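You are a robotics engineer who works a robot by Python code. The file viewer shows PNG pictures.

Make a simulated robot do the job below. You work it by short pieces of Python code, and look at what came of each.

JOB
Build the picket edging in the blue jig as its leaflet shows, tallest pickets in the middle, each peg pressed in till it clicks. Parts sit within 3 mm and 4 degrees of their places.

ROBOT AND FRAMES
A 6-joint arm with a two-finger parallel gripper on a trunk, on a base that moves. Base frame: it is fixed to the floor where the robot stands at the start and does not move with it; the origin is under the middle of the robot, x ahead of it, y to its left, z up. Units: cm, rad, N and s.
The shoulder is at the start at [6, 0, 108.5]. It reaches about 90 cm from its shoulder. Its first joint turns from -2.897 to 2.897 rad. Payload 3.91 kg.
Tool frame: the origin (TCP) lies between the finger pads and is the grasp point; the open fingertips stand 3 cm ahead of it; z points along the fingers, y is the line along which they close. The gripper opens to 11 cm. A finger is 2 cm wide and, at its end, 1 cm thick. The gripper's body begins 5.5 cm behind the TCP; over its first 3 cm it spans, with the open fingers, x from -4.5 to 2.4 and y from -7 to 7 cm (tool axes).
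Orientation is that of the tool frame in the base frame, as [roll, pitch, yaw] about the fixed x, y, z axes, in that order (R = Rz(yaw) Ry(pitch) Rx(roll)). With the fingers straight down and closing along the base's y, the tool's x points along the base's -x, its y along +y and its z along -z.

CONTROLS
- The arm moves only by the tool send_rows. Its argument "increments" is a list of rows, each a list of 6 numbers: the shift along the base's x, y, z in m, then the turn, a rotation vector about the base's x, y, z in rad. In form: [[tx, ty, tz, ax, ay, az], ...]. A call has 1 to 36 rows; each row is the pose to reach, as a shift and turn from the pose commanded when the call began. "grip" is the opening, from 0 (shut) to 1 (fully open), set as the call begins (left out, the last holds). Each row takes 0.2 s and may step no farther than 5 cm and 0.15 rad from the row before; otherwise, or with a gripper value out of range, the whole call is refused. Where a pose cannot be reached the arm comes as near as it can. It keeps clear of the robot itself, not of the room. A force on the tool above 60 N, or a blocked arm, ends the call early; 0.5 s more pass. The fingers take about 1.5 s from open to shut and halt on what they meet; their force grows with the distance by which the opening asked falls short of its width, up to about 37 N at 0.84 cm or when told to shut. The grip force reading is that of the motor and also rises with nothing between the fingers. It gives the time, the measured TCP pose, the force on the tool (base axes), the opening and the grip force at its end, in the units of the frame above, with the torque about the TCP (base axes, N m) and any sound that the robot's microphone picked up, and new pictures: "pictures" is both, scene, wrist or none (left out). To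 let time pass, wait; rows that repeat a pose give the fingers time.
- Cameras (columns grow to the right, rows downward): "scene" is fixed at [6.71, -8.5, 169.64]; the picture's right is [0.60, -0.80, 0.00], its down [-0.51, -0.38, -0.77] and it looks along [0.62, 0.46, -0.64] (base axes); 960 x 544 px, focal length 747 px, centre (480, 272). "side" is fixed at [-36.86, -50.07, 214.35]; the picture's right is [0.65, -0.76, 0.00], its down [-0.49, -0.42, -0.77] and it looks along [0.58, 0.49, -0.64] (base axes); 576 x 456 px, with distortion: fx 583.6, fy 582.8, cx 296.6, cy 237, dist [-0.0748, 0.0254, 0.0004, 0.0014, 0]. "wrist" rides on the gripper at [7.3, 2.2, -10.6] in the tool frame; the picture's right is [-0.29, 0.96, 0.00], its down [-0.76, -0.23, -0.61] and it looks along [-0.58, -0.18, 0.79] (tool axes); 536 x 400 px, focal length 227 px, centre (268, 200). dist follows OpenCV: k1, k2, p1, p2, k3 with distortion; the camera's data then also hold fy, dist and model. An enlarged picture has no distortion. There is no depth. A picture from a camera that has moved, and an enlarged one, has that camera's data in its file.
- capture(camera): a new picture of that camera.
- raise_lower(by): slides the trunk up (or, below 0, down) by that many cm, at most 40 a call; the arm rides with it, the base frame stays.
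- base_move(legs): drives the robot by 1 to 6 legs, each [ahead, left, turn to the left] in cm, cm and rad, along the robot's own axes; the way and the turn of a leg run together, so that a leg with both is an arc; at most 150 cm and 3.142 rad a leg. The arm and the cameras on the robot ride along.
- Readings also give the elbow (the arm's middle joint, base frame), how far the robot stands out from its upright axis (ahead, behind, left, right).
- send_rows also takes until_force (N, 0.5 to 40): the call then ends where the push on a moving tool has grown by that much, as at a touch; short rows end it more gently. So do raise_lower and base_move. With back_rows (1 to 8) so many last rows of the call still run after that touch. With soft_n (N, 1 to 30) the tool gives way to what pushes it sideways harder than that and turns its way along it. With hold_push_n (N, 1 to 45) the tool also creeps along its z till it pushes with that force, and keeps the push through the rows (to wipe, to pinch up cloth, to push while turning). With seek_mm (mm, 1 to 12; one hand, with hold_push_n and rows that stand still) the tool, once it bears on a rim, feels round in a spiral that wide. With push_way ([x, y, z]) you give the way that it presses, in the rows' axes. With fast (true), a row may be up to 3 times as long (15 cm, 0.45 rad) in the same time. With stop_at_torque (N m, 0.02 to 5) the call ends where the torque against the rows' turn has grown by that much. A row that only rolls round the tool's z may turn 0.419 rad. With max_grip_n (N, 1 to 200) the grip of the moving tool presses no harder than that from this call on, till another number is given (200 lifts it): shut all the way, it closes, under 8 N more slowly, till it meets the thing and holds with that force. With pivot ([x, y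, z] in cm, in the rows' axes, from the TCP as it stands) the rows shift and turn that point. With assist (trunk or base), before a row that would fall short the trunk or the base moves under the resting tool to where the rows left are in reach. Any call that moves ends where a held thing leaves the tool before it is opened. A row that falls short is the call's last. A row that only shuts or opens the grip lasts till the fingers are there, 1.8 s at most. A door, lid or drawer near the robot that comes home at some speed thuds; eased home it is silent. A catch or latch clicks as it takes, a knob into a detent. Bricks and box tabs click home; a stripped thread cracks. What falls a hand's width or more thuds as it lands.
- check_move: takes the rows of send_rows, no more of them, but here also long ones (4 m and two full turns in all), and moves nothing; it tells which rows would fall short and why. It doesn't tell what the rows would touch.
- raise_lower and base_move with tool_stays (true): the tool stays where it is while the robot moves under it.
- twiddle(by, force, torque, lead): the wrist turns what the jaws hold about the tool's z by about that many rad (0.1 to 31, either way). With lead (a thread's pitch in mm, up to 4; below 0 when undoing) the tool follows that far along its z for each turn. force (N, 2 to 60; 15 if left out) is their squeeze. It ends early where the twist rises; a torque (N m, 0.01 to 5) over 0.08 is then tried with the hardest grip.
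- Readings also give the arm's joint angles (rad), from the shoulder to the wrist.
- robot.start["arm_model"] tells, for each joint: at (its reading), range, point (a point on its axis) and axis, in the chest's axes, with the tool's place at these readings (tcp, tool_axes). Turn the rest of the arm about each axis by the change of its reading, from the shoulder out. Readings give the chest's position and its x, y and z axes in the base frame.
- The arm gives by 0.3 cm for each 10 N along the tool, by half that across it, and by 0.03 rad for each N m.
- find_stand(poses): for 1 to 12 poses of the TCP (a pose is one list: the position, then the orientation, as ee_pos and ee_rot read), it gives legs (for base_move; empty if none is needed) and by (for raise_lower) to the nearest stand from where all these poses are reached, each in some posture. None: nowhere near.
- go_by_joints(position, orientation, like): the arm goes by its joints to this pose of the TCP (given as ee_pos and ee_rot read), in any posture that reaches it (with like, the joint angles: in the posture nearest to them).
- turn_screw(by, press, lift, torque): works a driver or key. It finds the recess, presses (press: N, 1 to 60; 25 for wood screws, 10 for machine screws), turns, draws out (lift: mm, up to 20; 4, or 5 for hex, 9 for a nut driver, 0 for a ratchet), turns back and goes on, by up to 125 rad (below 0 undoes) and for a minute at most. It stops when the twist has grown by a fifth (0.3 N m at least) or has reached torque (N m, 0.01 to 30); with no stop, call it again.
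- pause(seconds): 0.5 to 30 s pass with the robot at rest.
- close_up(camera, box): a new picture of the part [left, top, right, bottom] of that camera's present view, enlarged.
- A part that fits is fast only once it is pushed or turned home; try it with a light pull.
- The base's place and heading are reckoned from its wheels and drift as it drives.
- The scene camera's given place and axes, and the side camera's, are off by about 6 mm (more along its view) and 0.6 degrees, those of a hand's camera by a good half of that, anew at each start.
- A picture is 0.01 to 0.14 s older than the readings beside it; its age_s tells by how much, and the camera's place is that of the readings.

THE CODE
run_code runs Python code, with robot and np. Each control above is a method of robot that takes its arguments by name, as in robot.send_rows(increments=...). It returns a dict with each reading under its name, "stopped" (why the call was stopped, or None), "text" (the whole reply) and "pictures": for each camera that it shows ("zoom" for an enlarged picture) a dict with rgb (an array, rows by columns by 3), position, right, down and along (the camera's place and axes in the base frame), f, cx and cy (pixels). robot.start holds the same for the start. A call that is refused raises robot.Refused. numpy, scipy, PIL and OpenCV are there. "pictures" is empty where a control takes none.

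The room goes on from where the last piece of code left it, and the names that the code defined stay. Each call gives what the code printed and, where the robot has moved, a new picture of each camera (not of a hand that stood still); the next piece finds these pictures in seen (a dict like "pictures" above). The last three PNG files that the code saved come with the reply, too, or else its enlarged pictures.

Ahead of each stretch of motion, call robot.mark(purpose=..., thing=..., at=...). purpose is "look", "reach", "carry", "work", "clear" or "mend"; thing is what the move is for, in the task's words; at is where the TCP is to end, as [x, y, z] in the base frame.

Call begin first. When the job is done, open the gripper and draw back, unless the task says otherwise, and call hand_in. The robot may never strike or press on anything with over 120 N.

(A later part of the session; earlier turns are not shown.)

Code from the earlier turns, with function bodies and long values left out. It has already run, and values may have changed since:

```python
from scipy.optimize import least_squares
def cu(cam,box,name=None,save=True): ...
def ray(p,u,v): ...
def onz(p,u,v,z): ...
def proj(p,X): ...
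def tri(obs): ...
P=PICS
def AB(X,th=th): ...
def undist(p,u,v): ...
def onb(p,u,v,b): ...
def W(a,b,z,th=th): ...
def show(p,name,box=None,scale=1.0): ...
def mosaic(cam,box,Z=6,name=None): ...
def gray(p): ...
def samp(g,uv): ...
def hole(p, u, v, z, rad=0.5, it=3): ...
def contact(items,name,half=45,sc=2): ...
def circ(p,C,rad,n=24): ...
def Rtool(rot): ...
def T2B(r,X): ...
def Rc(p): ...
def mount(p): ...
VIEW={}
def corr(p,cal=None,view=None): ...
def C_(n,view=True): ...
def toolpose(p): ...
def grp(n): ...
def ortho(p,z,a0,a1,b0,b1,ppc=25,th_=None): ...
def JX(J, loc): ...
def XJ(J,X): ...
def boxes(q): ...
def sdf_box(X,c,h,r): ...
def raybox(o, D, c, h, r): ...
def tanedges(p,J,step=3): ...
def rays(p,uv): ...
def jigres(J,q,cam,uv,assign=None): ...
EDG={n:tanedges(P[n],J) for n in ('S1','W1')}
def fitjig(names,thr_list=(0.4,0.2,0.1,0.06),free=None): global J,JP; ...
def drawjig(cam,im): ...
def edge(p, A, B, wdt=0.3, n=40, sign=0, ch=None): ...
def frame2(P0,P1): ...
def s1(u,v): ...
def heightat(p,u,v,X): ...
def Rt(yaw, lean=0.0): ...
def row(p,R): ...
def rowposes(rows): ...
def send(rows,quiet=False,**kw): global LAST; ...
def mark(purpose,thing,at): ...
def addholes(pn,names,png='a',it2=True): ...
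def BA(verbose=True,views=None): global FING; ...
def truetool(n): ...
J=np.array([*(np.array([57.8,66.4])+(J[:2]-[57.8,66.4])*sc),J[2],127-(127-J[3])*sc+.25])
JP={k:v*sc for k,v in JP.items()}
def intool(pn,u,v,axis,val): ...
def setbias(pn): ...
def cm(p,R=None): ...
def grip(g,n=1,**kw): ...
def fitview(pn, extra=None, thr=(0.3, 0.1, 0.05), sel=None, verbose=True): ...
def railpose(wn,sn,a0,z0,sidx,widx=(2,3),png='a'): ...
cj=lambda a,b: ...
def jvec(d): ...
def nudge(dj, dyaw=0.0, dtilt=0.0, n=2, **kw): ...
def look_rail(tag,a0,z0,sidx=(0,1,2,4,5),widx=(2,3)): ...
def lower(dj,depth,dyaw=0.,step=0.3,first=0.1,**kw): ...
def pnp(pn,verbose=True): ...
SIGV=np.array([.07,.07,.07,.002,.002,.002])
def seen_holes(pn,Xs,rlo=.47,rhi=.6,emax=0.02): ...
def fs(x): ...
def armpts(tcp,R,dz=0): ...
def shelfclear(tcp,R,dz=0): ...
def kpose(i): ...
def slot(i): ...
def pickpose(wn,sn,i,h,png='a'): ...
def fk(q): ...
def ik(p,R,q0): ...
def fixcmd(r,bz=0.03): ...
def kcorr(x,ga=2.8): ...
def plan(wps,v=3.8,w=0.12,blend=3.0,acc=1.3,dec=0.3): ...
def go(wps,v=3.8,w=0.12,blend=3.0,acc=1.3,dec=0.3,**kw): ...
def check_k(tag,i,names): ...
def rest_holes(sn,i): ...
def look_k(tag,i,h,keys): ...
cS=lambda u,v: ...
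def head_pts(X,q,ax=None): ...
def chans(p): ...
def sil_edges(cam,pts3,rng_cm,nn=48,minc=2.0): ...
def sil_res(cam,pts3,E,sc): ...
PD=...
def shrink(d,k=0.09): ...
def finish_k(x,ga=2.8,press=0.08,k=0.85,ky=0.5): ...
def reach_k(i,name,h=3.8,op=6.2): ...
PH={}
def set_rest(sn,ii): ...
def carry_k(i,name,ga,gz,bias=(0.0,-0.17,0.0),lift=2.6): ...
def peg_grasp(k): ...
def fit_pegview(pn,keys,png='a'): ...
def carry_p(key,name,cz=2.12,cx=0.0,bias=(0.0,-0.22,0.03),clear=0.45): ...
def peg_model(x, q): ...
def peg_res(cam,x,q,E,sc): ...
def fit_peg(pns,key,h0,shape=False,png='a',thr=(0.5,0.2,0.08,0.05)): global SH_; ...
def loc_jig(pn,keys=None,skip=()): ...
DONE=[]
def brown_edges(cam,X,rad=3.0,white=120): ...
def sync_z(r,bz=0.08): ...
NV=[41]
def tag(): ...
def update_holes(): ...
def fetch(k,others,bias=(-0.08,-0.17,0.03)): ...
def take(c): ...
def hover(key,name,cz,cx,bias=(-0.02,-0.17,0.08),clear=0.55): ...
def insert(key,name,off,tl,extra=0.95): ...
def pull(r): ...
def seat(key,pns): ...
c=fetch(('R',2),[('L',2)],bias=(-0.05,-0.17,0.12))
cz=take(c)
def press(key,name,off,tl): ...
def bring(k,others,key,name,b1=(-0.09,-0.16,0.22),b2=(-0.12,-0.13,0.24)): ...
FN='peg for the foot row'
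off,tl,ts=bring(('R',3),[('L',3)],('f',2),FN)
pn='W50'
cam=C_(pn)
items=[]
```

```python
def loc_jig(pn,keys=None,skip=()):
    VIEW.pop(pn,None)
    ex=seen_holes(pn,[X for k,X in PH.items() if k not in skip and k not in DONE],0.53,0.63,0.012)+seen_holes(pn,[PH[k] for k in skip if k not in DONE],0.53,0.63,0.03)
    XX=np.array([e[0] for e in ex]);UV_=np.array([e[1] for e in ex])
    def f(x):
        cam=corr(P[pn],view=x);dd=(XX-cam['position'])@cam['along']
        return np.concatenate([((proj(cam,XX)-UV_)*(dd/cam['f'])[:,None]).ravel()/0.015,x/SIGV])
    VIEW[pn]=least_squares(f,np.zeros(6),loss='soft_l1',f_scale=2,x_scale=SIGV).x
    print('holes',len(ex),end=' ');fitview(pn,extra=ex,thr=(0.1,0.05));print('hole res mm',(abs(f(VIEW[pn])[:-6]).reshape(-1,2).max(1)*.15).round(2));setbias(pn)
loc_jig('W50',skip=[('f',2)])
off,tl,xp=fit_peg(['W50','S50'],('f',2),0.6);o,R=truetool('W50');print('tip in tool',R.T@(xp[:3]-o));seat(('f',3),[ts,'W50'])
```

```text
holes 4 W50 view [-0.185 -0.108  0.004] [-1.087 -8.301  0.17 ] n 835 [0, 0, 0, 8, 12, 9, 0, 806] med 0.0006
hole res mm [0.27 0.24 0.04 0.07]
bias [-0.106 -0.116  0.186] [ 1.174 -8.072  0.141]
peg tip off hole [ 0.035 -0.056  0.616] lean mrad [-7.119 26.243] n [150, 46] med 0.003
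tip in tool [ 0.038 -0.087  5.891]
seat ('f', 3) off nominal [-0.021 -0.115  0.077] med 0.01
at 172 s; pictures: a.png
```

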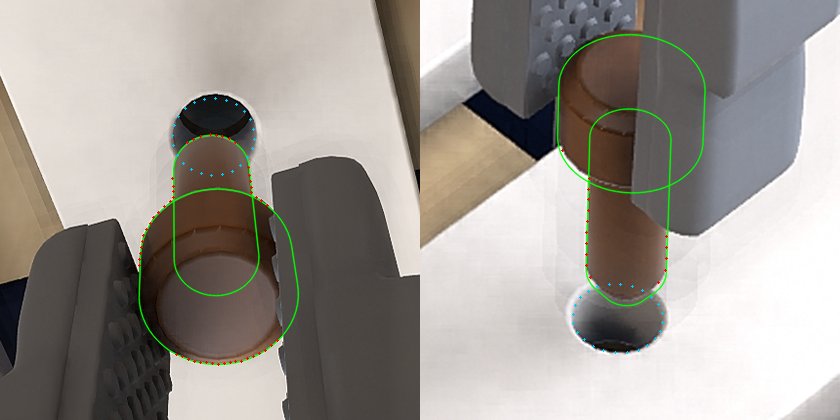

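```python
def fitview(pn,extra=None,thr=(0.3,0.1,0.05),sel=None,verbose=True):
    if pn not in EDG: EDG[pn]=tanedges(P[pn],J,step=4)
    uv0=EDG[pn];v=VIEW.get(pn,np.zeros(6))
    for t in thr:
        d=jigres(J,JP,corr(P[pn],view=v),uv0);m=abs(d.min(1))<t;a=d.argmin(1)[m];uv=uv0[m]
        cnt=np.bincount(a,minlength=20);wt=np.sqrt(np.minimum(1,12/np.maximum(cnt[a],1)))
        XX=np.array([e[0] for e in extra]);UV_=np.array([e[1] for e in extra])
        def f(x):
            cam=corr(P[pn],view=x);dd=(XX-cam['position'])@cam['along']
            return np.concatenate([jigres(J,JP,cam,uv,a)/0.04*wt,x/SIGV,((proj(cam,XX)-UV_)*(dd/cam['f'])[:,None]).ravel()/0.02])
        v=least_squares(f,v,loss='soft_l1',f_scale=1.0,x_scale=SIGV).x
    VIEW[pn]=v
    if verbose: print(pn,'view',v[:3],v[3:]*1000,end=' ')
loc_jig('W50',skip=[('f',2)])
off,tl,xp=fit_peg(['W50','S50'],('f',2),0.6)
assert np.linalg.norm(off[:2])<0.2
press(('f',2),FN,off,tl)
def bring(k,others,key,name,b1=(-0.09,-0.16,0.28),b2=(-0.10,-0.12,0.22)):
    c=fetch(k,others,bias=b1);ts=update_holes()
    assert abs(c[1])<0.25 and abs(c[0])<0.35
    cz=take(c)
    off,tl=hover(key,name,cz,c[0],bias=b2,clear=0.85)
    seat(DONE[-1],[ts,'W%d'%NV[0]])
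    return off,tl,ts
off,tl,ts=bring(('R',4),[('L',4)],('f',1),FN)
```

```text
holes 4 W50 view [-0.12  -0.119  0.014] [0.222 0.305 0.825] hole res mm [0.05 0.26 0.66 0.16]
bias [-0.042 -0.127  0.195] [2.483 0.535 0.786]
peg tip off hole [ 0.034 -0.052  0.665] lean mrad [-0.865 28.251] n [148, 53] med 0.0033
t 175.5 pos [64.66, 26.4, 94.73] err [-0.04 -0.    1.01] [ 3. -3.  0.] F [-1.9, 2.8, 19.9] T [0.12, 0.08, -0.03] gap 1.65 37.0 | stopped: None {"joints allow a turn about the tool's z of": [3.665, -2.269], 'heard': 'snap'}
corr [-0.007  0.008] down 3.64 of 3.34 heard snap
t 176.4 pos [64.66, 26.39, 95.01] err [-0.04 -0.01  0.25] [4. 0. 1.] F [0.4, 2.0, -3.9] T [0.05, 0.02, 0.01] gap 1.65 37.7 | stopped: None {'mean force': [-0.92, 1.04, -3.78], "joints allow a turn about the tool's z of": [3.665, -2.269]}
t 177.0 pos [64.72, 26.36, 95.17] err [ 0.02 -0.04  0.41] [-2. -2. -2.] F [-0.3, -0.5, 0.1] T [0.0, -0.01, -0.01] gap 2.65 0.1 | stopped: None {'mean force': [-0.21, 0.52, -1.2], "joints allow a turn about the tool's z of": [3.665, -2.269]}
t 180.6 pos [79.86, 56.8, 92.97] err [0.   0.09 0.17] [-4. -0.  0.] F [0.2, -0.1, 0.2] T [-0.01, -0.01, 0.0] gap 2.65 0.1 | stopped: None {"joints allow a turn about the tool's z of": [2.967, -2.967]}
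W51 view [ 0.03  -0.125  0.089] med 0.008 peg in tool [-0.047 -0.108  2.128]
bias [-0.118 -0.04   0.257] [-3.499  0.398  3.089]
f0[ 0.01 -0.03] f1[ 0.03 -0.03] t0[0.01 0.05] t1[ 0.05 -0.07] t2[0.03 0.11] t3[-0.03 -0.03] t4[ 0.07 -0.07] t5[ 0.03 -0.  ]
t 181.8 pos [79.89, 56.67, 93.03] err [0.05 0.04 0.23] [-4.  0.  0.] F [0.4, 0.1, 0.2] T [-0.02, -0.02, 0.0] gap 1.66 36.9 | stopped: None {'mean force': [-0.13, 0.14, -0.37], "joints allow a turn about the tool's z of": [2.967, -2.967]}
t 185.8 pos [63.42, 19.41, 98.37] err [ 0.05 -0.14  0.12] [-2. -1. -2.] F [0.2, 0.6, -0.1] T [0.0, 0.0, 0.0] gap 1.66 36.6 | stopped: None {"joints allow a turn about the tool's z of": [3.665, -2.094]}
holes 4 W53 view [-0.112 -0.172  0.068] [ 1.602 -0.994  1.051] hole res mm [0.07 0.09 0.23 0.26]
bias [-0.129 -0.239  0.132] [-1.057 -3.661  0.61 ]
peg tip off hole [-0.043 -0.126  0.945] lean mrad [-6.833  5.981] n [164, 59] med 0.0032
tip in tool [ 0.011 -0.002  5.702]
seat ('f', 2) off nominal [ 0.031 -0.147  0.047] med 0.008
at 186 s; pictures: scene, wrist, side, b.png, a.png
```

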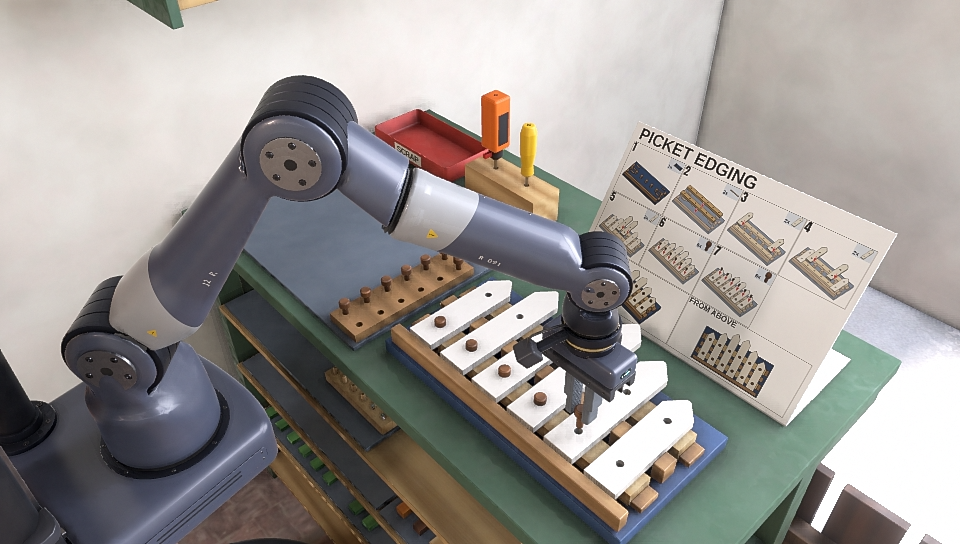

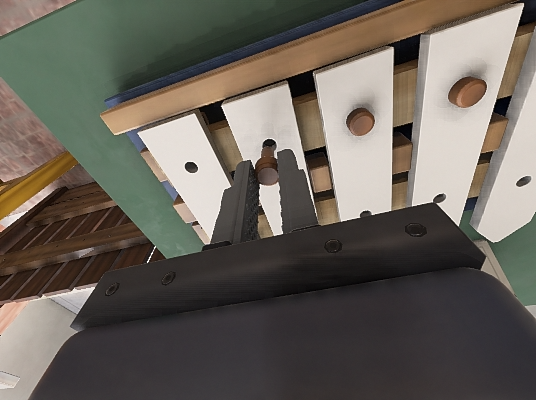

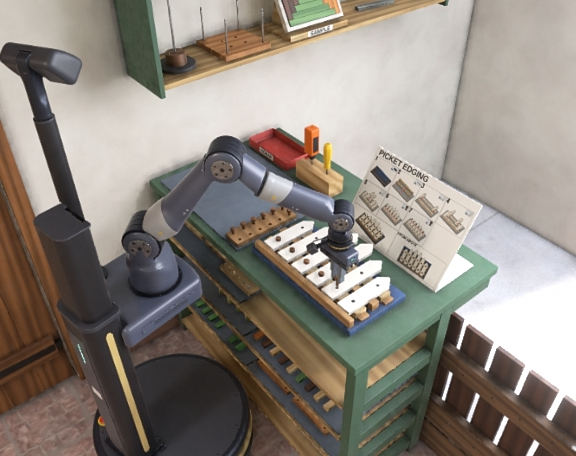

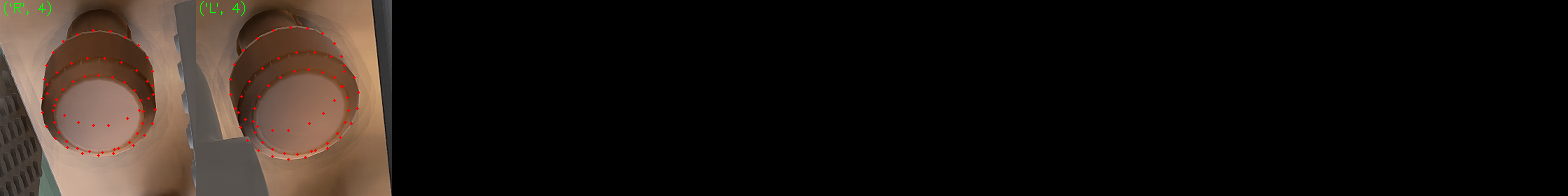

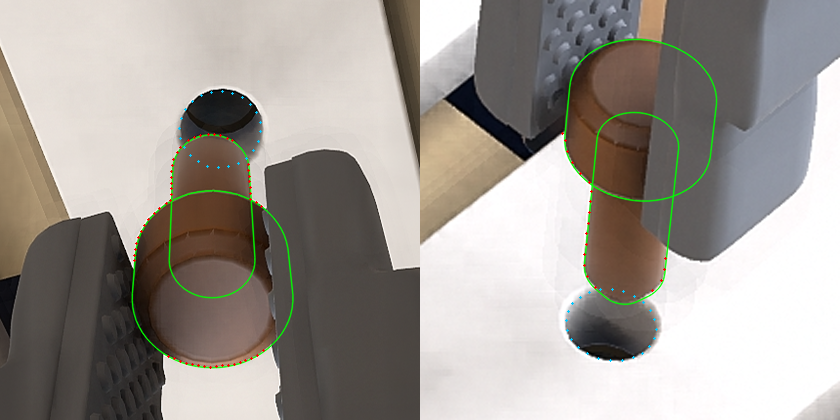

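```python
press(('f',1),FN,off,tl)
off,tl,ts=bring(('R',5),[('L',5)],('f',0),FN,b1=(-0.1,-0.1,0.22),b2=(-0.10,-0.17,0.15))
```

```text
t 189.0 pos [63.44, 19.57, 94.71] err [ 0.04 -0.06  1.07] [-3. -3. -2.] F [-1.6, 2.0, 20.2] T [0.14, 0.08, 0.0] gap 1.64 37.0 | stopped: None {"joints allow a turn about the tool's z of": [3.665, -2.094], 'heard': 'snap'}
corr [0.009 0.09 ] down 3.66 of 3.62 heard snap
t 189.9 pos [63.44, 19.57, 94.72] err [ 0.04 -0.06  0.04] [-3. -1. -2.] F [-0.4, -0.1, -1.1] T [-0.04, -0.03, 0.0] gap 1.63 36.6 | stopped: None {'mean force': [-0.36, -0.03, -0.91], "joints allow a turn about the tool's z of": [3.665, -2.094]}
t 190.5 pos [63.4, 19.54, 94.88] err [ 0.   -0.09  0.2 ] [-2. -2. -2.] F [-0.2, -0.5, -0.3] T [0.02, 0.02, 0.04] gap 2.66 0.0 | stopped: None {'mean force': [0.11, 0.14, -0.65], "joints allow a turn about the tool's z of": [3.665, -2.094]}
t 195.0 pos [84.07, 55.88, 92.95] err [0.07 0.01 0.09] [-4.  0.  0.] F [-0.2, 0.4, 1.5] T [0.0, 0.01, 0.0] gap 2.66 0.0 | stopped: None {"joints allow a turn about the tool's z of": [2.967, -2.967]}
W54 view [-0.163 -0.183  0.012] med 0.007 peg in tool [ 0.07  -0.077  2.091]
bias [-0.024 -0.031  0.161] [-3.645 -2.545  1.43 ]
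f0[ 0.01 -0.03] t0[0.02 0.05] t1[ 0.06 -0.08] t2[0.03 0.11] t3[-0.02 -0.03] t4[ 0.07 -0.07] t5[0.03 0.  ]
t 196.2 pos [84.1, 55.82, 93.08] err [0.11 0.   0.22] [-3.  0.  0.] F [1.7, 1.4, 0.0] T [0.09, -0.02, 0.01] gap 1.63 36.9 | stopped: None {'mean force': [0.15, 0.63, 0.65], "joints allow a turn about the tool's z of": [2.967, -2.967]}
t 201.4 pos [62.29, 12.63, 98.52] err [ 0.1  -0.07  0.23] [-2. -1. -2.] F [-0.7, -0.5, 0.2] T [-0.01, 0.04, 0.01] gap 1.63 36.5 | stopped: None {"joints allow a turn about the tool's z of": [3.84, -2.094]}
holes 1 W56 view [-0.095 -0.033 -0.038] [0.332 1.142 0.008] hole res mm [0.16]
bias [-0.058 -0.107  0.08 ] [-3.335 -2.08  -0.529]
peg tip off hole [0.024 0.046 0.755] lean mrad [-3.945  5.849] n [165, 80] med 0.0033
tip in tool [ 0.092 -0.007  5.874]
seat ('f', 1) off nominal [ 0.094 -0.057  0.032] med 0.009
at 201 s; pictures: scene, wrist, side, b.png, a.png
```

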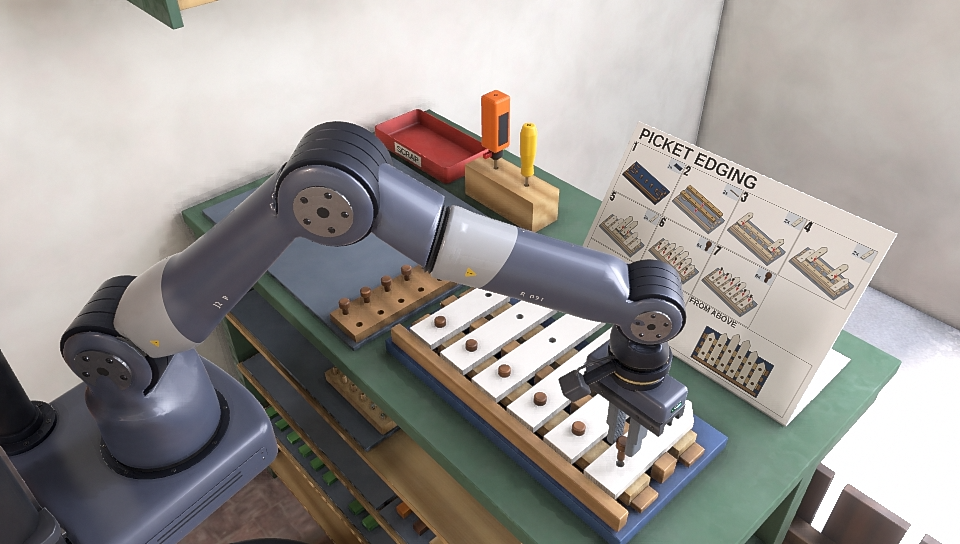

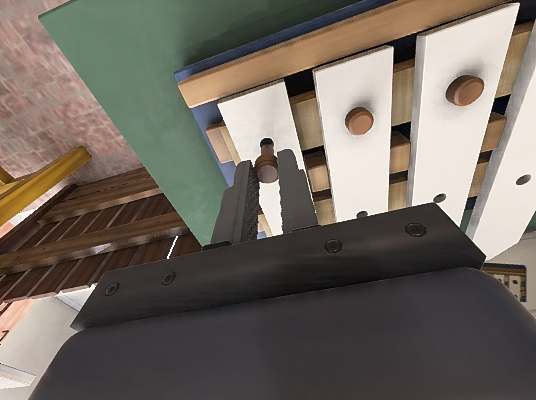

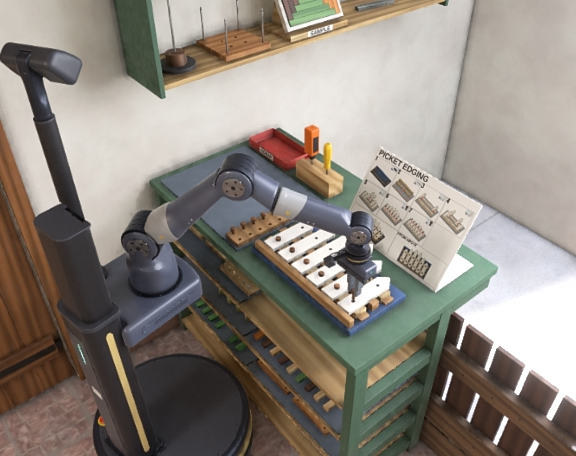

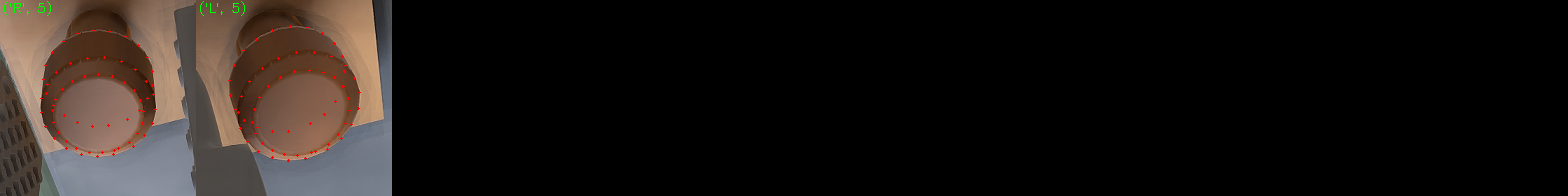

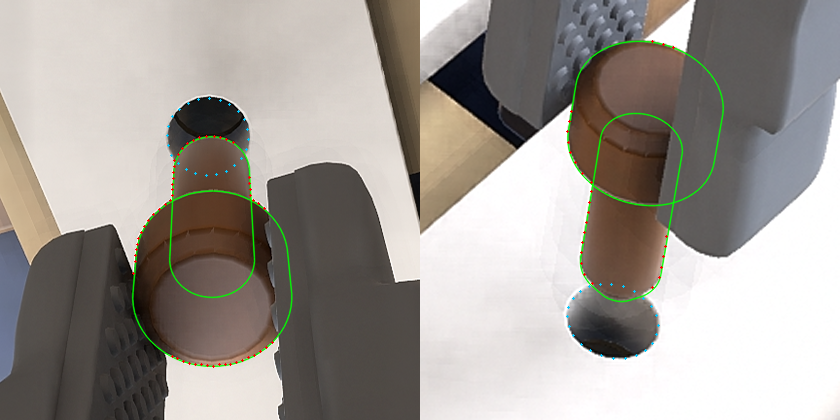

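```python
press(('f',0),FN,off+np.array([-0.05,0.05,0]),tl)
TN='peg for the top row'
off,tl,ts=bring(('L',0),[],('t',5),TN,b1=(-0.07,-0.12,0.2),b2=(-0.08,-0.15,0.18))
```

```text
t 204.5 pos [62.19, 12.63, 94.99] err [ 0.   -0.02  1.13] [-6. -5.  2.] F [1.7, 2.6, 17.3] T [0.08, -0.04, 0.02] gap 1.66 37.1 | stopped: None {"joints allow a turn about the tool's z of": [3.84, -2.094], 'heard': 'snap'}
corr [ 0.005 -0.051] down 3.53 of 3.43 heard snap
t 205.4 pos [62.16, 12.59, 94.99] err [-0.03 -0.06  0.21] [-3. -2.  3.] F [1.8, 1.6, -1.3] T [0.04, -0.1, -0.01] gap 1.62 37.5 | stopped: None {'mean force': [1.25, 0.89, 0.34], "joints allow a turn about the tool's z of": [3.84, -2.094]}
Traceback (most recent call last):
  File "code80", line 2, in <module>
    press(('f',0),FN,off+np.array([-0.05,0.05,0]),tl)
    ~~~~~^^^^^^^^^^^^^^^^^^^^^^^^^^^^^^^^^^^^^^^^^^^^
  File "code75", line 5, in press
    f=pull(r);assert f<-0.8,'pull'
                     ^^^^^^
AssertionError: pull
at 205 s; pictures: scene, wrist, side
```

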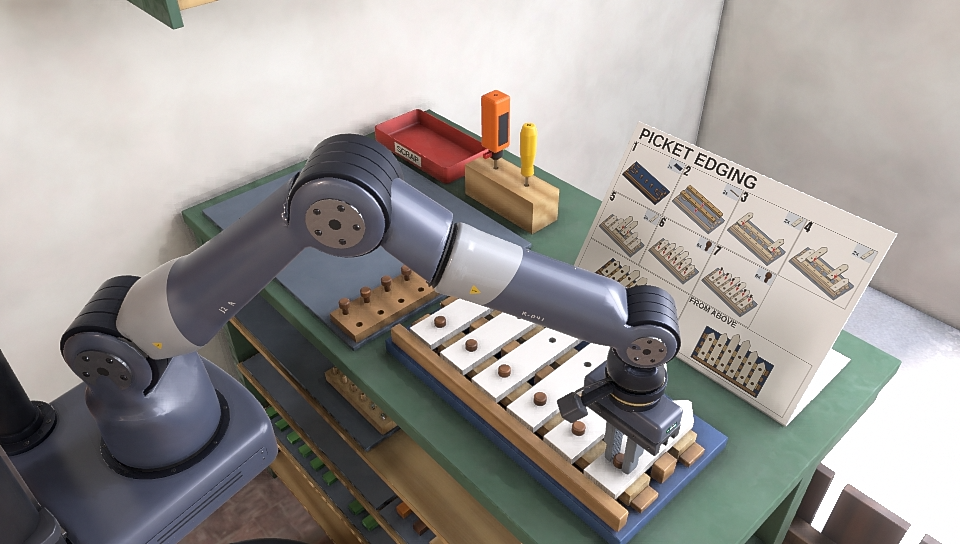

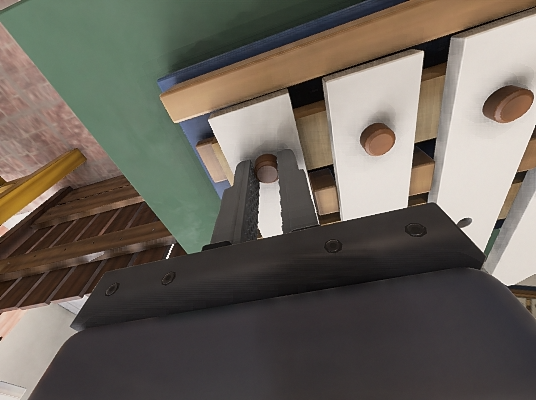

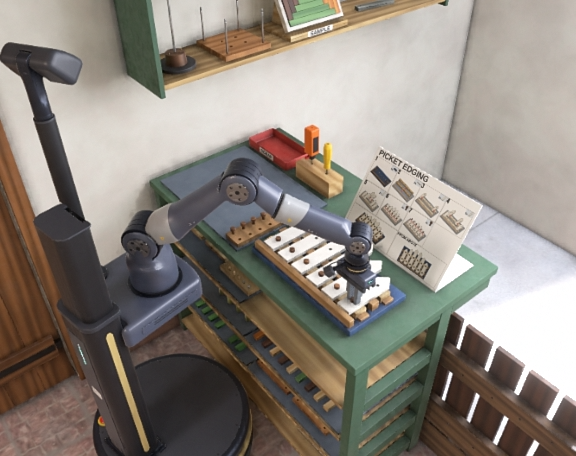

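```python
r=send([[0,0,0.0015,0,0,0]]*3)
assert r['mean force'][2]<-1.2
DONE.append(('f',0))
def pull(r):
    up=max(r['contact_force'][2],0)/22+0.22
    r=send([[0,0,z/100,0,0,0] for z in (up/2,up,up,up)],quiet=False);return min(r['mean force'][2],(r['mean force'][2]+r['contact_force'][2])/2)
def press(key,name,off,tl):
    r=insert(key,name,off,tl,extra=1.08)
    assert r.get('heard')=='snap' and r['stopped'] is None,'no click'
    f=pull(r);assert f<-0.8,'pull'
    DONE.append(key)
TN='peg for the top row'
def bring(k,others,key,name,b1=(-0.09,-0.16,0.28),b2=(-0.10,-0.12,0.22)):
    c=fetch(k,others,bias=b1);ts=update_holes()
    assert abs(c[1])<0.25 and abs(c[0])<0.35
    cz=take(c)
    off,tl=hover(key,name,cz,c[0],bias=b2,clear=0.85)
    return off,tl,ts
off,tl,ts=bring(('L',0),[],('t',5),TN,b1=(-0.07,-0.12,0.2),b2=(-0.08,-0.15,0.18))
```

```text
t 206.1 pos [62.19, 12.73, 95.0] err [0.   0.08 0.07] [-3. -1.  1.] F [0.3, 0.9, -2.9] T [-0.01, -0.01, 0.0] gap 1.62 36.9 | stopped: None {'mean force': [0.66, 0.86, -2.74], "joints allow a turn about the tool's z of": [3.84, -2.094]}
t 206.9 pos [62.19, 12.67, 95.09] err [0.   0.02 0.16] [-0.  1.  2.] F [0.0, 0.1, -0.7] T [-0.04, 0.04, 0.0] gap 2.62 0.0 | stopped: None {'mean force': [0.17, 0.16, -0.65], "joints allow a turn about the tool's z of": [3.84, -2.094]}
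t 212.1 pos [64.03, 63.55, 93.27] err [0.   0.04 0.39] [-1.  2.  4.] F [0.2, 0.7, 0.0] T [0.0, 0.0, 0.01] gap 2.62 0.0 | stopped: None {"joints allow a turn about the tool's z of": [2.793, -3.142]}
W57 view [-0.203 -0.     0.171] med 0.01 peg in tool [-0.053 -0.053  2.314]
bias [-0.111 -0.052  0.364] [-3.755  1.444  1.331]
t0[-0.04  0.03] t1[ 0.   -0.08] t2[-0.   0.1] t3[-0.02 -0.03] t4[ 0.07 -0.07] t5[0.04 0.01]
t 212.8 pos [64.05, 63.57, 92.94] err [0.02 0.06 0.2 ] [-2.  0.  4.] F [0.2, 0.8, 2.5] T [0.07, -0.03, -0.03] gap 1.66 37.0 | stopped: None {'mean force': [0.65, 0.63, 2.18], "joints allow a turn about the tool's z of": [2.793, -3.142]}
t 215.9 pos [78.12, 45.12, 98.57] err [-0.11 -0.2   0.24] [-0.  1.  2.] F [-0.4, -0.4, -0.2] T [0.01, -0.04, 0.02] gap 1.63 36.4 | stopped: None {"joints allow a turn about the tool's z of": [3.142, -2.793]}
holes 3 W59 view [-0.051 -0.166  0.07 ] [ 0.276 -0.441  0.051] hole res mm [0.37 0.4  0.14]
bias [-0.118 -0.235  0.16 ] [-2.116 -1.58  -1.091]
peg tip off hole [-0.103 -0.105  0.978] lean mrad [-7.073  6.145] n [165, 46] med 0.0022
tip in tool [ 0.04  -0.003  5.78 ]
at 216 s; pictures: scene, wrist, side, b.png, a.png
```

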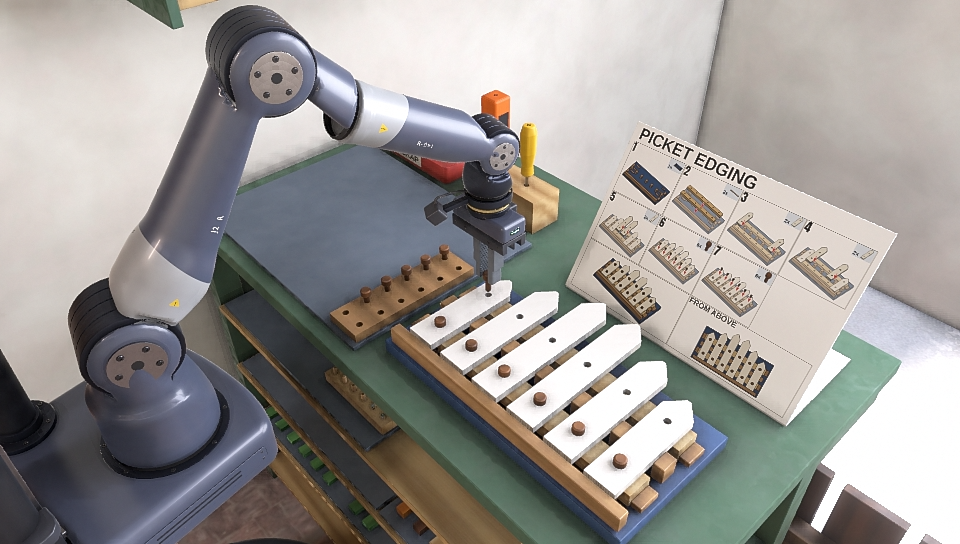

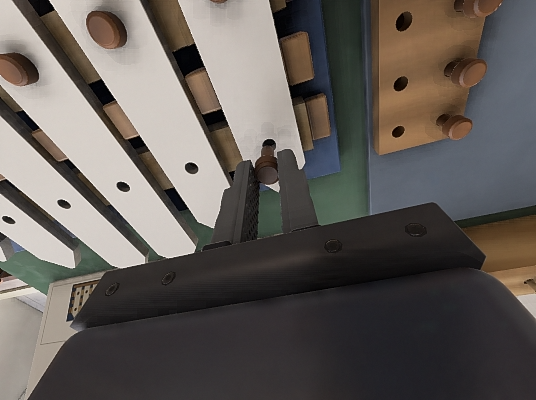

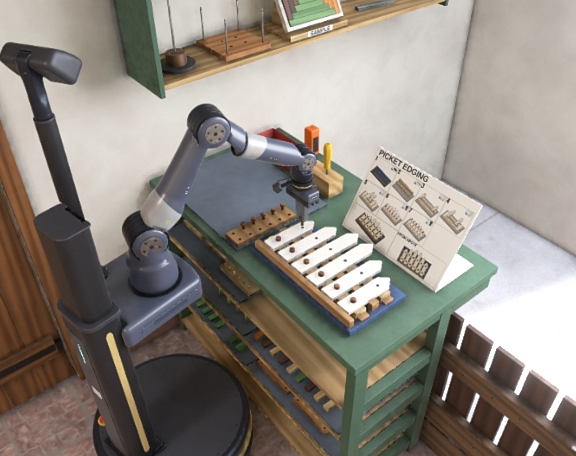

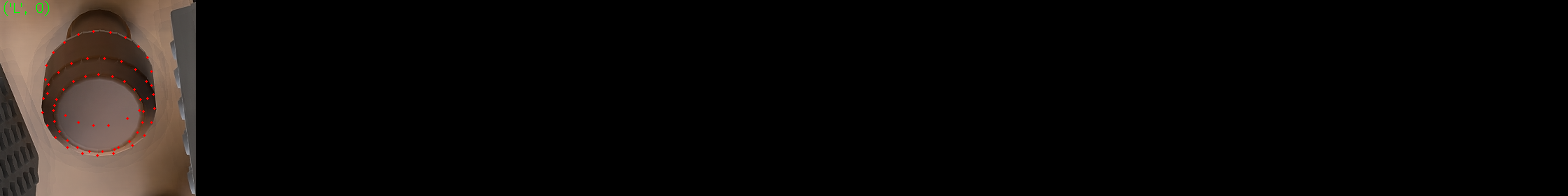

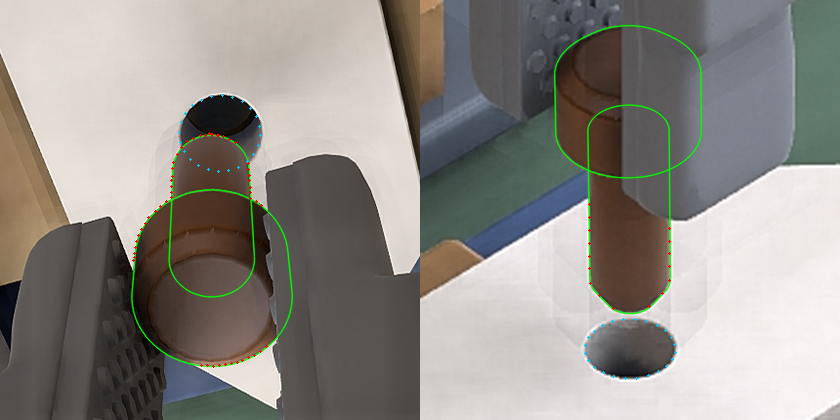

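```python
press(('t',5),TN,off,tl)
off,tl,ts=bring(('L',1),[],('t',4),TN,b1=(-0.09,-0.08,0.24),b2=(-0.11,-0.2,0.18))
seat(('t',5),[ts,'W%d'%NV[0]])
```

```text
t 219.1 pos [78.44, 45.27, 94.76] err [ 0.13 -0.09  1.15] [-1. -2.  2.] F [-2.1, 2.1, 21.3] T [0.09, 0.08, 0.0] gap 1.63 36.7 | stopped: None {"joints allow a turn about the tool's z of": [3.142, -2.793], 'heard': 'snap'}
corr [0.063 0.052] down 3.81 of 3.65 heard snap
t 220.0 pos [78.42, 45.3, 94.78] err [ 0.11 -0.06 -0.01] [-3. -1.  2.] F [0.2, -1.4, -4.0] T [-0.09, -0.1, 0.0] gap 1.63 37.3 | stopped: None {'mean force': [1.66, -1.42, -3.07], "joints allow a turn about the tool's z of": [3.142, -2.793]}
t 220.6 pos [78.29, 45.32, 95.11] err [-0.02 -0.04  0.32] [-3.  0.  2.] F [0.3, 0.3, 0.2] T [-0.01, 0.04, 0.01] gap 2.63 0.0 | stopped: None {'mean force': [0.41, -0.22, -1.37], "joints allow a turn about the tool's z of": [3.142, -2.793]}
t 223.6 pos [68.2, 62.69, 92.92] err [0.02 0.   0.08] [-4.  1.  4.] F [1.4, -0.9, -0.6] T [-0.02, -0.02, 0.03] gap 2.63 0.1 | stopped: None {"joints allow a turn about the tool's z of": [2.793, -3.142]}
W60 view [-0.036 -0.037  0.113] med 0.009 peg in tool [0.012 0.066 1.994]
bias [-0.094 -0.14   0.084] [-4.348 -0.847  1.602]
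t0[-0.04  0.04] t1[ 0.   -0.06] t2[-0.01  0.12] t3[-0.03 -0.01] t4[ 0.06 -0.04]
t 224.3 pos [68.23, 62.58, 93.21] err [ 0.05 -0.11  0.19] [-2.  1.  4.] F [1.6, 1.3, 0.1] T [0.07, -0.05, 0.02] gap 1.65 37.0 | stopped: None {'mean force': [0.68, 1.66, 0.01], "joints allow a turn about the tool's z of": [2.793, -3.142]}
t 228.3 pos [77.13, 38.36, 98.56] err [ 0.06 -0.06  0.23] [-2.  0. -1.] F [0.1, 0.6, 0.4] T [0.01, -0.02, -0.01] gap 1.65 36.9 | stopped: None {"joints allow a turn about the tool's z of": [3.316, -2.618]}
holes 4 W62 view [-0.067 -0.122  0.004] [ 2.068 -0.119  0.914] hole res mm [0.22 0.36 0.37 0.63]
bias [-0.063 -0.209  0.256] [ 1.519 -0.94  -0.651]
peg tip off hole [-0.044  0.019  1.06 ] lean mrad [1.944 0.781] n [151, 53] med 0.0034
tip in tool [0.107 0.01  5.794]
seat ('t', 5) off nominal [ 0.004 -0.039  0.068] med 0.009
at 228 s; pictures: scene, wrist, side, b.png, a.png
```

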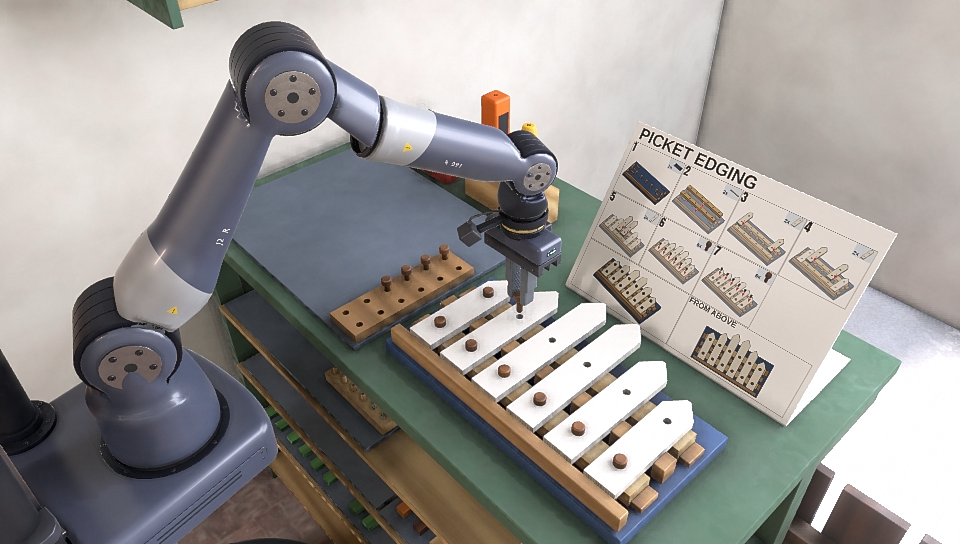

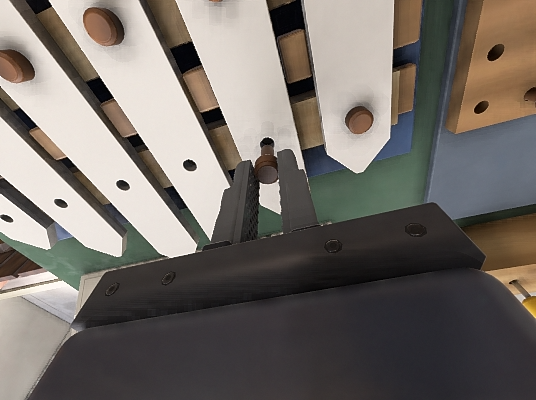

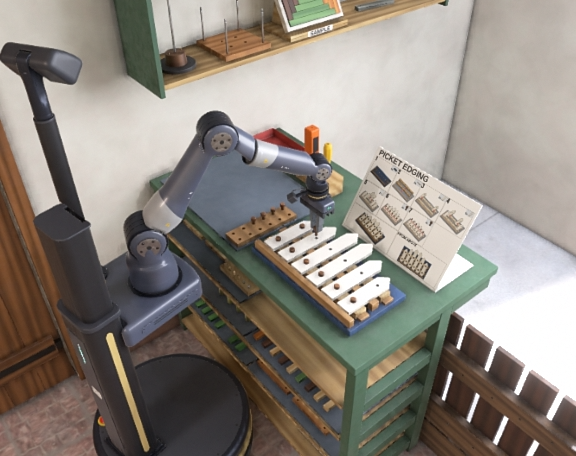

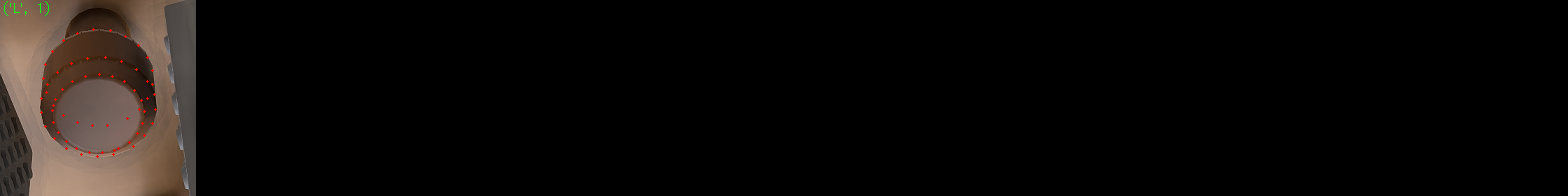

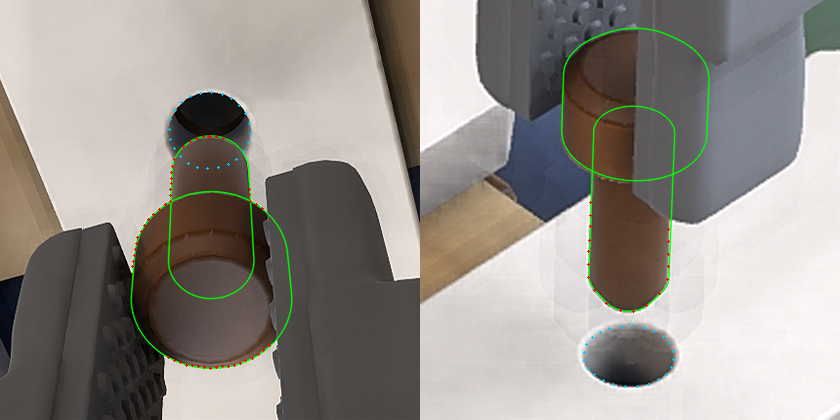

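```python
press(('t',4),TN,off,tl)
off,tl,ts=bring(('L',2),[],('t',3),TN,b1=(-0.09,-0.10,0.18),b2=(-0.09,-0.2,0.22))
seat(('t',4),[ts,'W%d'%NV[0]])
```

```text
t 231.3 pos [77.12, 38.46, 94.77] err [0.05 0.04 1.25] [-5. -5.  0.] F [-2.6, -0.8, 21.1] T [0.05, 0.13, 0.01] gap 1.65 37.4 | stopped: None {"joints allow a turn about the tool's z of": [3.316, -2.618], 'heard': 'snap'}
corr [0.003 0.   ] down 3.79 of 3.73 heard snap
t 232.2 pos [77.14, 38.42, 94.92] err [ 0.07 -0.    0.22] [ 2. -1.  1.] F [0.2, 1.8, -5.1] T [0.04, -0.06, 0.02] gap 1.66 36.8 | stopped: None {'mean force': [0.0, 1.4, -4.28], "joints allow a turn about the tool's z of": [3.316, -2.618]}
t 233.2 pos [77.02, 38.43, 94.94] err [-0.05  0.01  0.24] [ 0. -1.  1.] F [-0.3, 0.3, -0.1] T [-0.01, 0.0, -0.03] gap 2.62 0.0 | stopped: None {'mean force': [0.09, 0.66, -0.85], "joints allow a turn about the tool's z of": [3.316, -2.618]}
t 236.2 pos [72.28, 62.15, 93.27] err [-0.02  0.21  0.37] [-0.  2.  3.] F [-0.9, 0.7, -0.5] T [-0.01, -0.01, 0.01] gap 2.62 0.1 | stopped: None {"joints allow a turn about the tool's z of": [2.793, -3.142]}
W63 view [-0.115 -0.006  0.059] med 0.007 peg in tool [-0.07  -0.189  2.361]
bias [-0.126  0.098  0.391] [-0.38   0.001 -0.444]
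t0[-0.04  0.03] t1[ 0.   -0.08] t2[-0.   0.1] t3[-0.04 -0.04]
t 237.5 pos [72.27, 61.84, 93.04] err [-0.01  0.03  0.33] [-0.  3.  1.] F [-0.4, 2.4, 5.0] T [0.14, 0.04, 0.0] gap 1.64 36.9 | stopped: None {'mean force': [-0.28, 0.07, 1.25], "joints allow a turn about the tool's z of": [2.793, -3.142]}
t 241.8 pos [75.67, 31.51, 98.44] err [ 0.06 -0.07  0.15] [ 1. -0. -1.] F [0.4, 0.0, 0.1] T [-0.01, -0.03, 0.02] gap 1.61 37.4 | stopped: None {"joints allow a turn about the tool's z of": [3.316, -2.443]}
holes 4 W65 view [-0.034 -0.171  0.046] [ 2.62  -0.999  0.297] hole res mm [0.03 0.27 0.32 0.4 ]
bias [-0.027 -0.235  0.146] [ 1.395 -1.149 -0.41 ]
peg tip off hole [-0.034 -0.03   0.88 ] lean mrad [-6.328  9.116] n [130, 56] med 0.003
tip in tool [ 0.037 -0.017  5.824]
seat ('t', 4) off nominal [ 0.024 -0.059  0.064] med 0.011
at 242 s; pictures: scene, wrist, side, b.png, a.png
```

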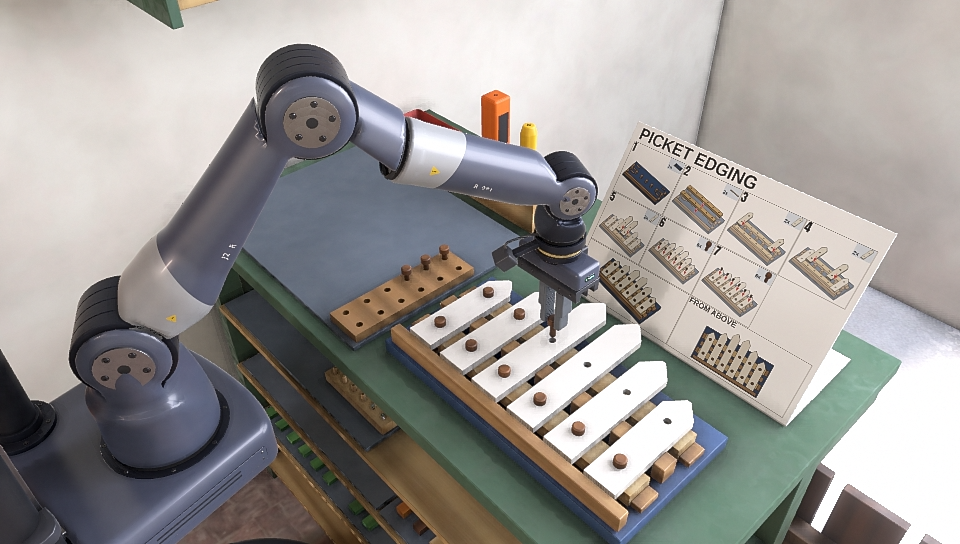

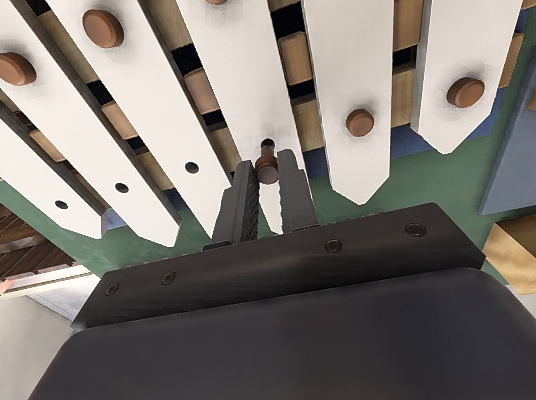

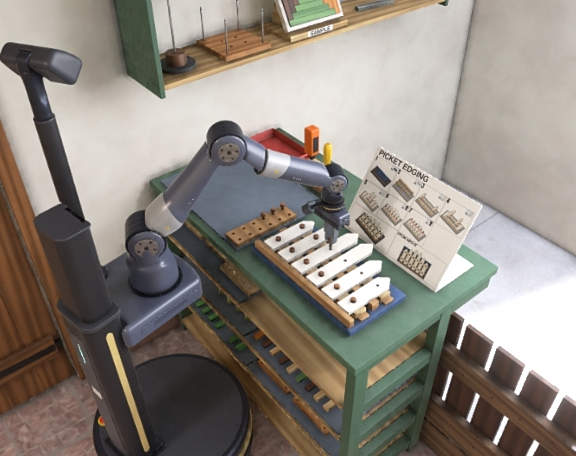

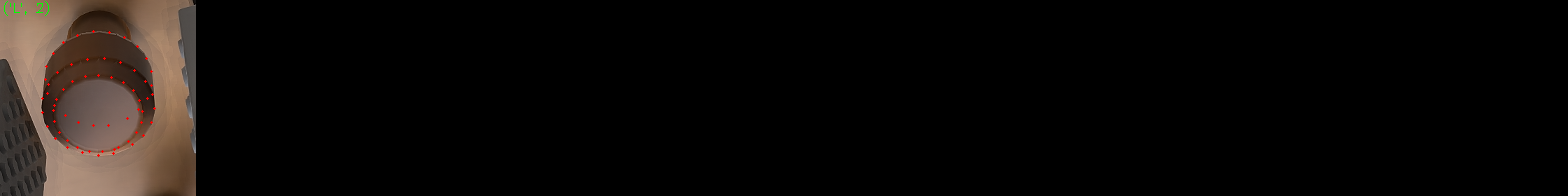

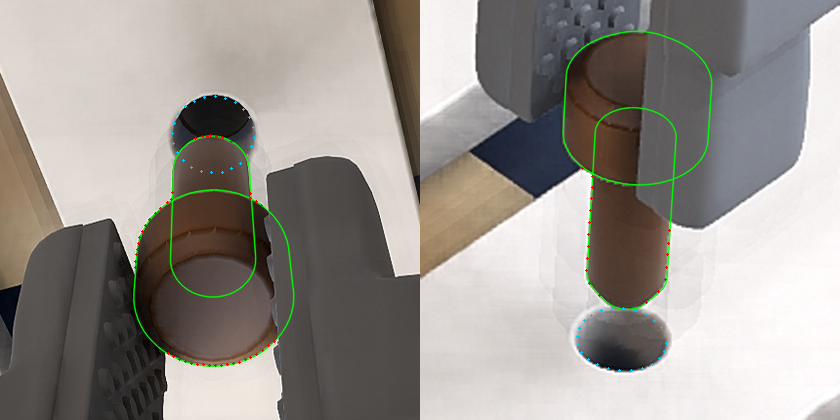

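```python
press(('t',3),TN,off,tl)
off,tl,ts=bring(('L',3),[],('t',2),TN,b1=(-0.1,-0.04,0.26),b2=(-0.06,-0.2,0.18))
seat(('t',3),[ts,'W%d'%NV[0]])
```

```text
t 245.0 pos [75.7, 31.6, 94.91] err [0.06 0.02 1.25] [-5. -8. -1.] F [0.9, 0.5, 19.9] T [0.06, -0.01, -0.03] gap 1.63 37.2 | stopped: None {"joints allow a turn about the tool's z of": [3.316, -2.443], 'heard': 'snap'}
corr [0.031 0.007] down 3.53 of 3.55 heard snap
t 245.9 pos [75.65, 31.61, 94.95] err [0.01 0.03 0.16] [-0. -4.  1.] F [3.5, -0.5, -5.9] T [-0.07, -0.15, 0.01] gap 1.66 37.0 | stopped: None {'mean force': [2.62, -0.81, -4.83], "joints allow a turn about the tool's z of": [3.316, -2.443]}
t 247.3 pos [75.55, 31.57, 94.88] err [-0.09 -0.01  0.09] [ 1. -4.  1.] F [0.3, -0.4, -0.8] T [-0.04, 0.01, -0.02] gap 2.67 0.1 | stopped: None {'mean force': [0.75, 0.22, -0.36], "joints allow a turn about the tool's z of": [3.316, -2.443]}
t 251.4 pos [76.47, 61.14, 93.09] err [0.03 0.04 0.27] [-1. -3.  3.] F [-0.3, -0.1, -0.4] T [-0.02, 0.05, -0.01] gap 2.67 0.1 | stopped: None {"joints allow a turn about the tool's z of": [2.793, -3.142]}
W66 view [-0.08  -0.06   0.091] med 0.008 peg in tool [-0.009  0.021  2.13 ]
bias [-0.122 -0.058  0.24 ] [-1.422 -3.48  -0.121]
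t0[-0.09  0.03] t1[-0.06 -0.08] t2[-0.05  0.1 ]
t 251.9 pos [76.39, 61.13, 92.94] err [-0.05  0.03  0.12] [-1. -3.  3.] F [-0.2, -0.7, -0.3] T [0.01, 0.0, -0.01] gap 1.66 36.7 | stopped: None {'mean force': [0.01, 0.19, 0.25], "joints allow a turn about the tool's z of": [2.793, -3.142]}
t 256.4 pos [74.44, 24.71, 98.43] err [ 0.05 -0.11  0.14] [ 1. -4.  1.] F [0.1, 0.1, -0.6] T [0.01, 0.0, 0.03] gap 1.65 37.5 | stopped: None {"joints allow a turn about the tool's z of": [3.491, -2.443]}
holes 3 W68 view [-0.086 -0.191  0.014] [ 0.126 -0.453  0.94 ] hole res mm [0.04 0.39 0.3 ]
bias [-0.076 -0.13   0.14 ] [-0.384 -4.862 -1.198]
peg tip off hole [0.055 0.063 0.979] lean mrad [-7.042  3.636] n [125, 61] med 0.0027
tip in tool [-0.064 -0.006  5.719]
seat ('t', 3) off nominal [-0.076 -0.015  0.014] med 0.006
at 256 s; pictures: scene, wrist, side, b.png, a.png
```

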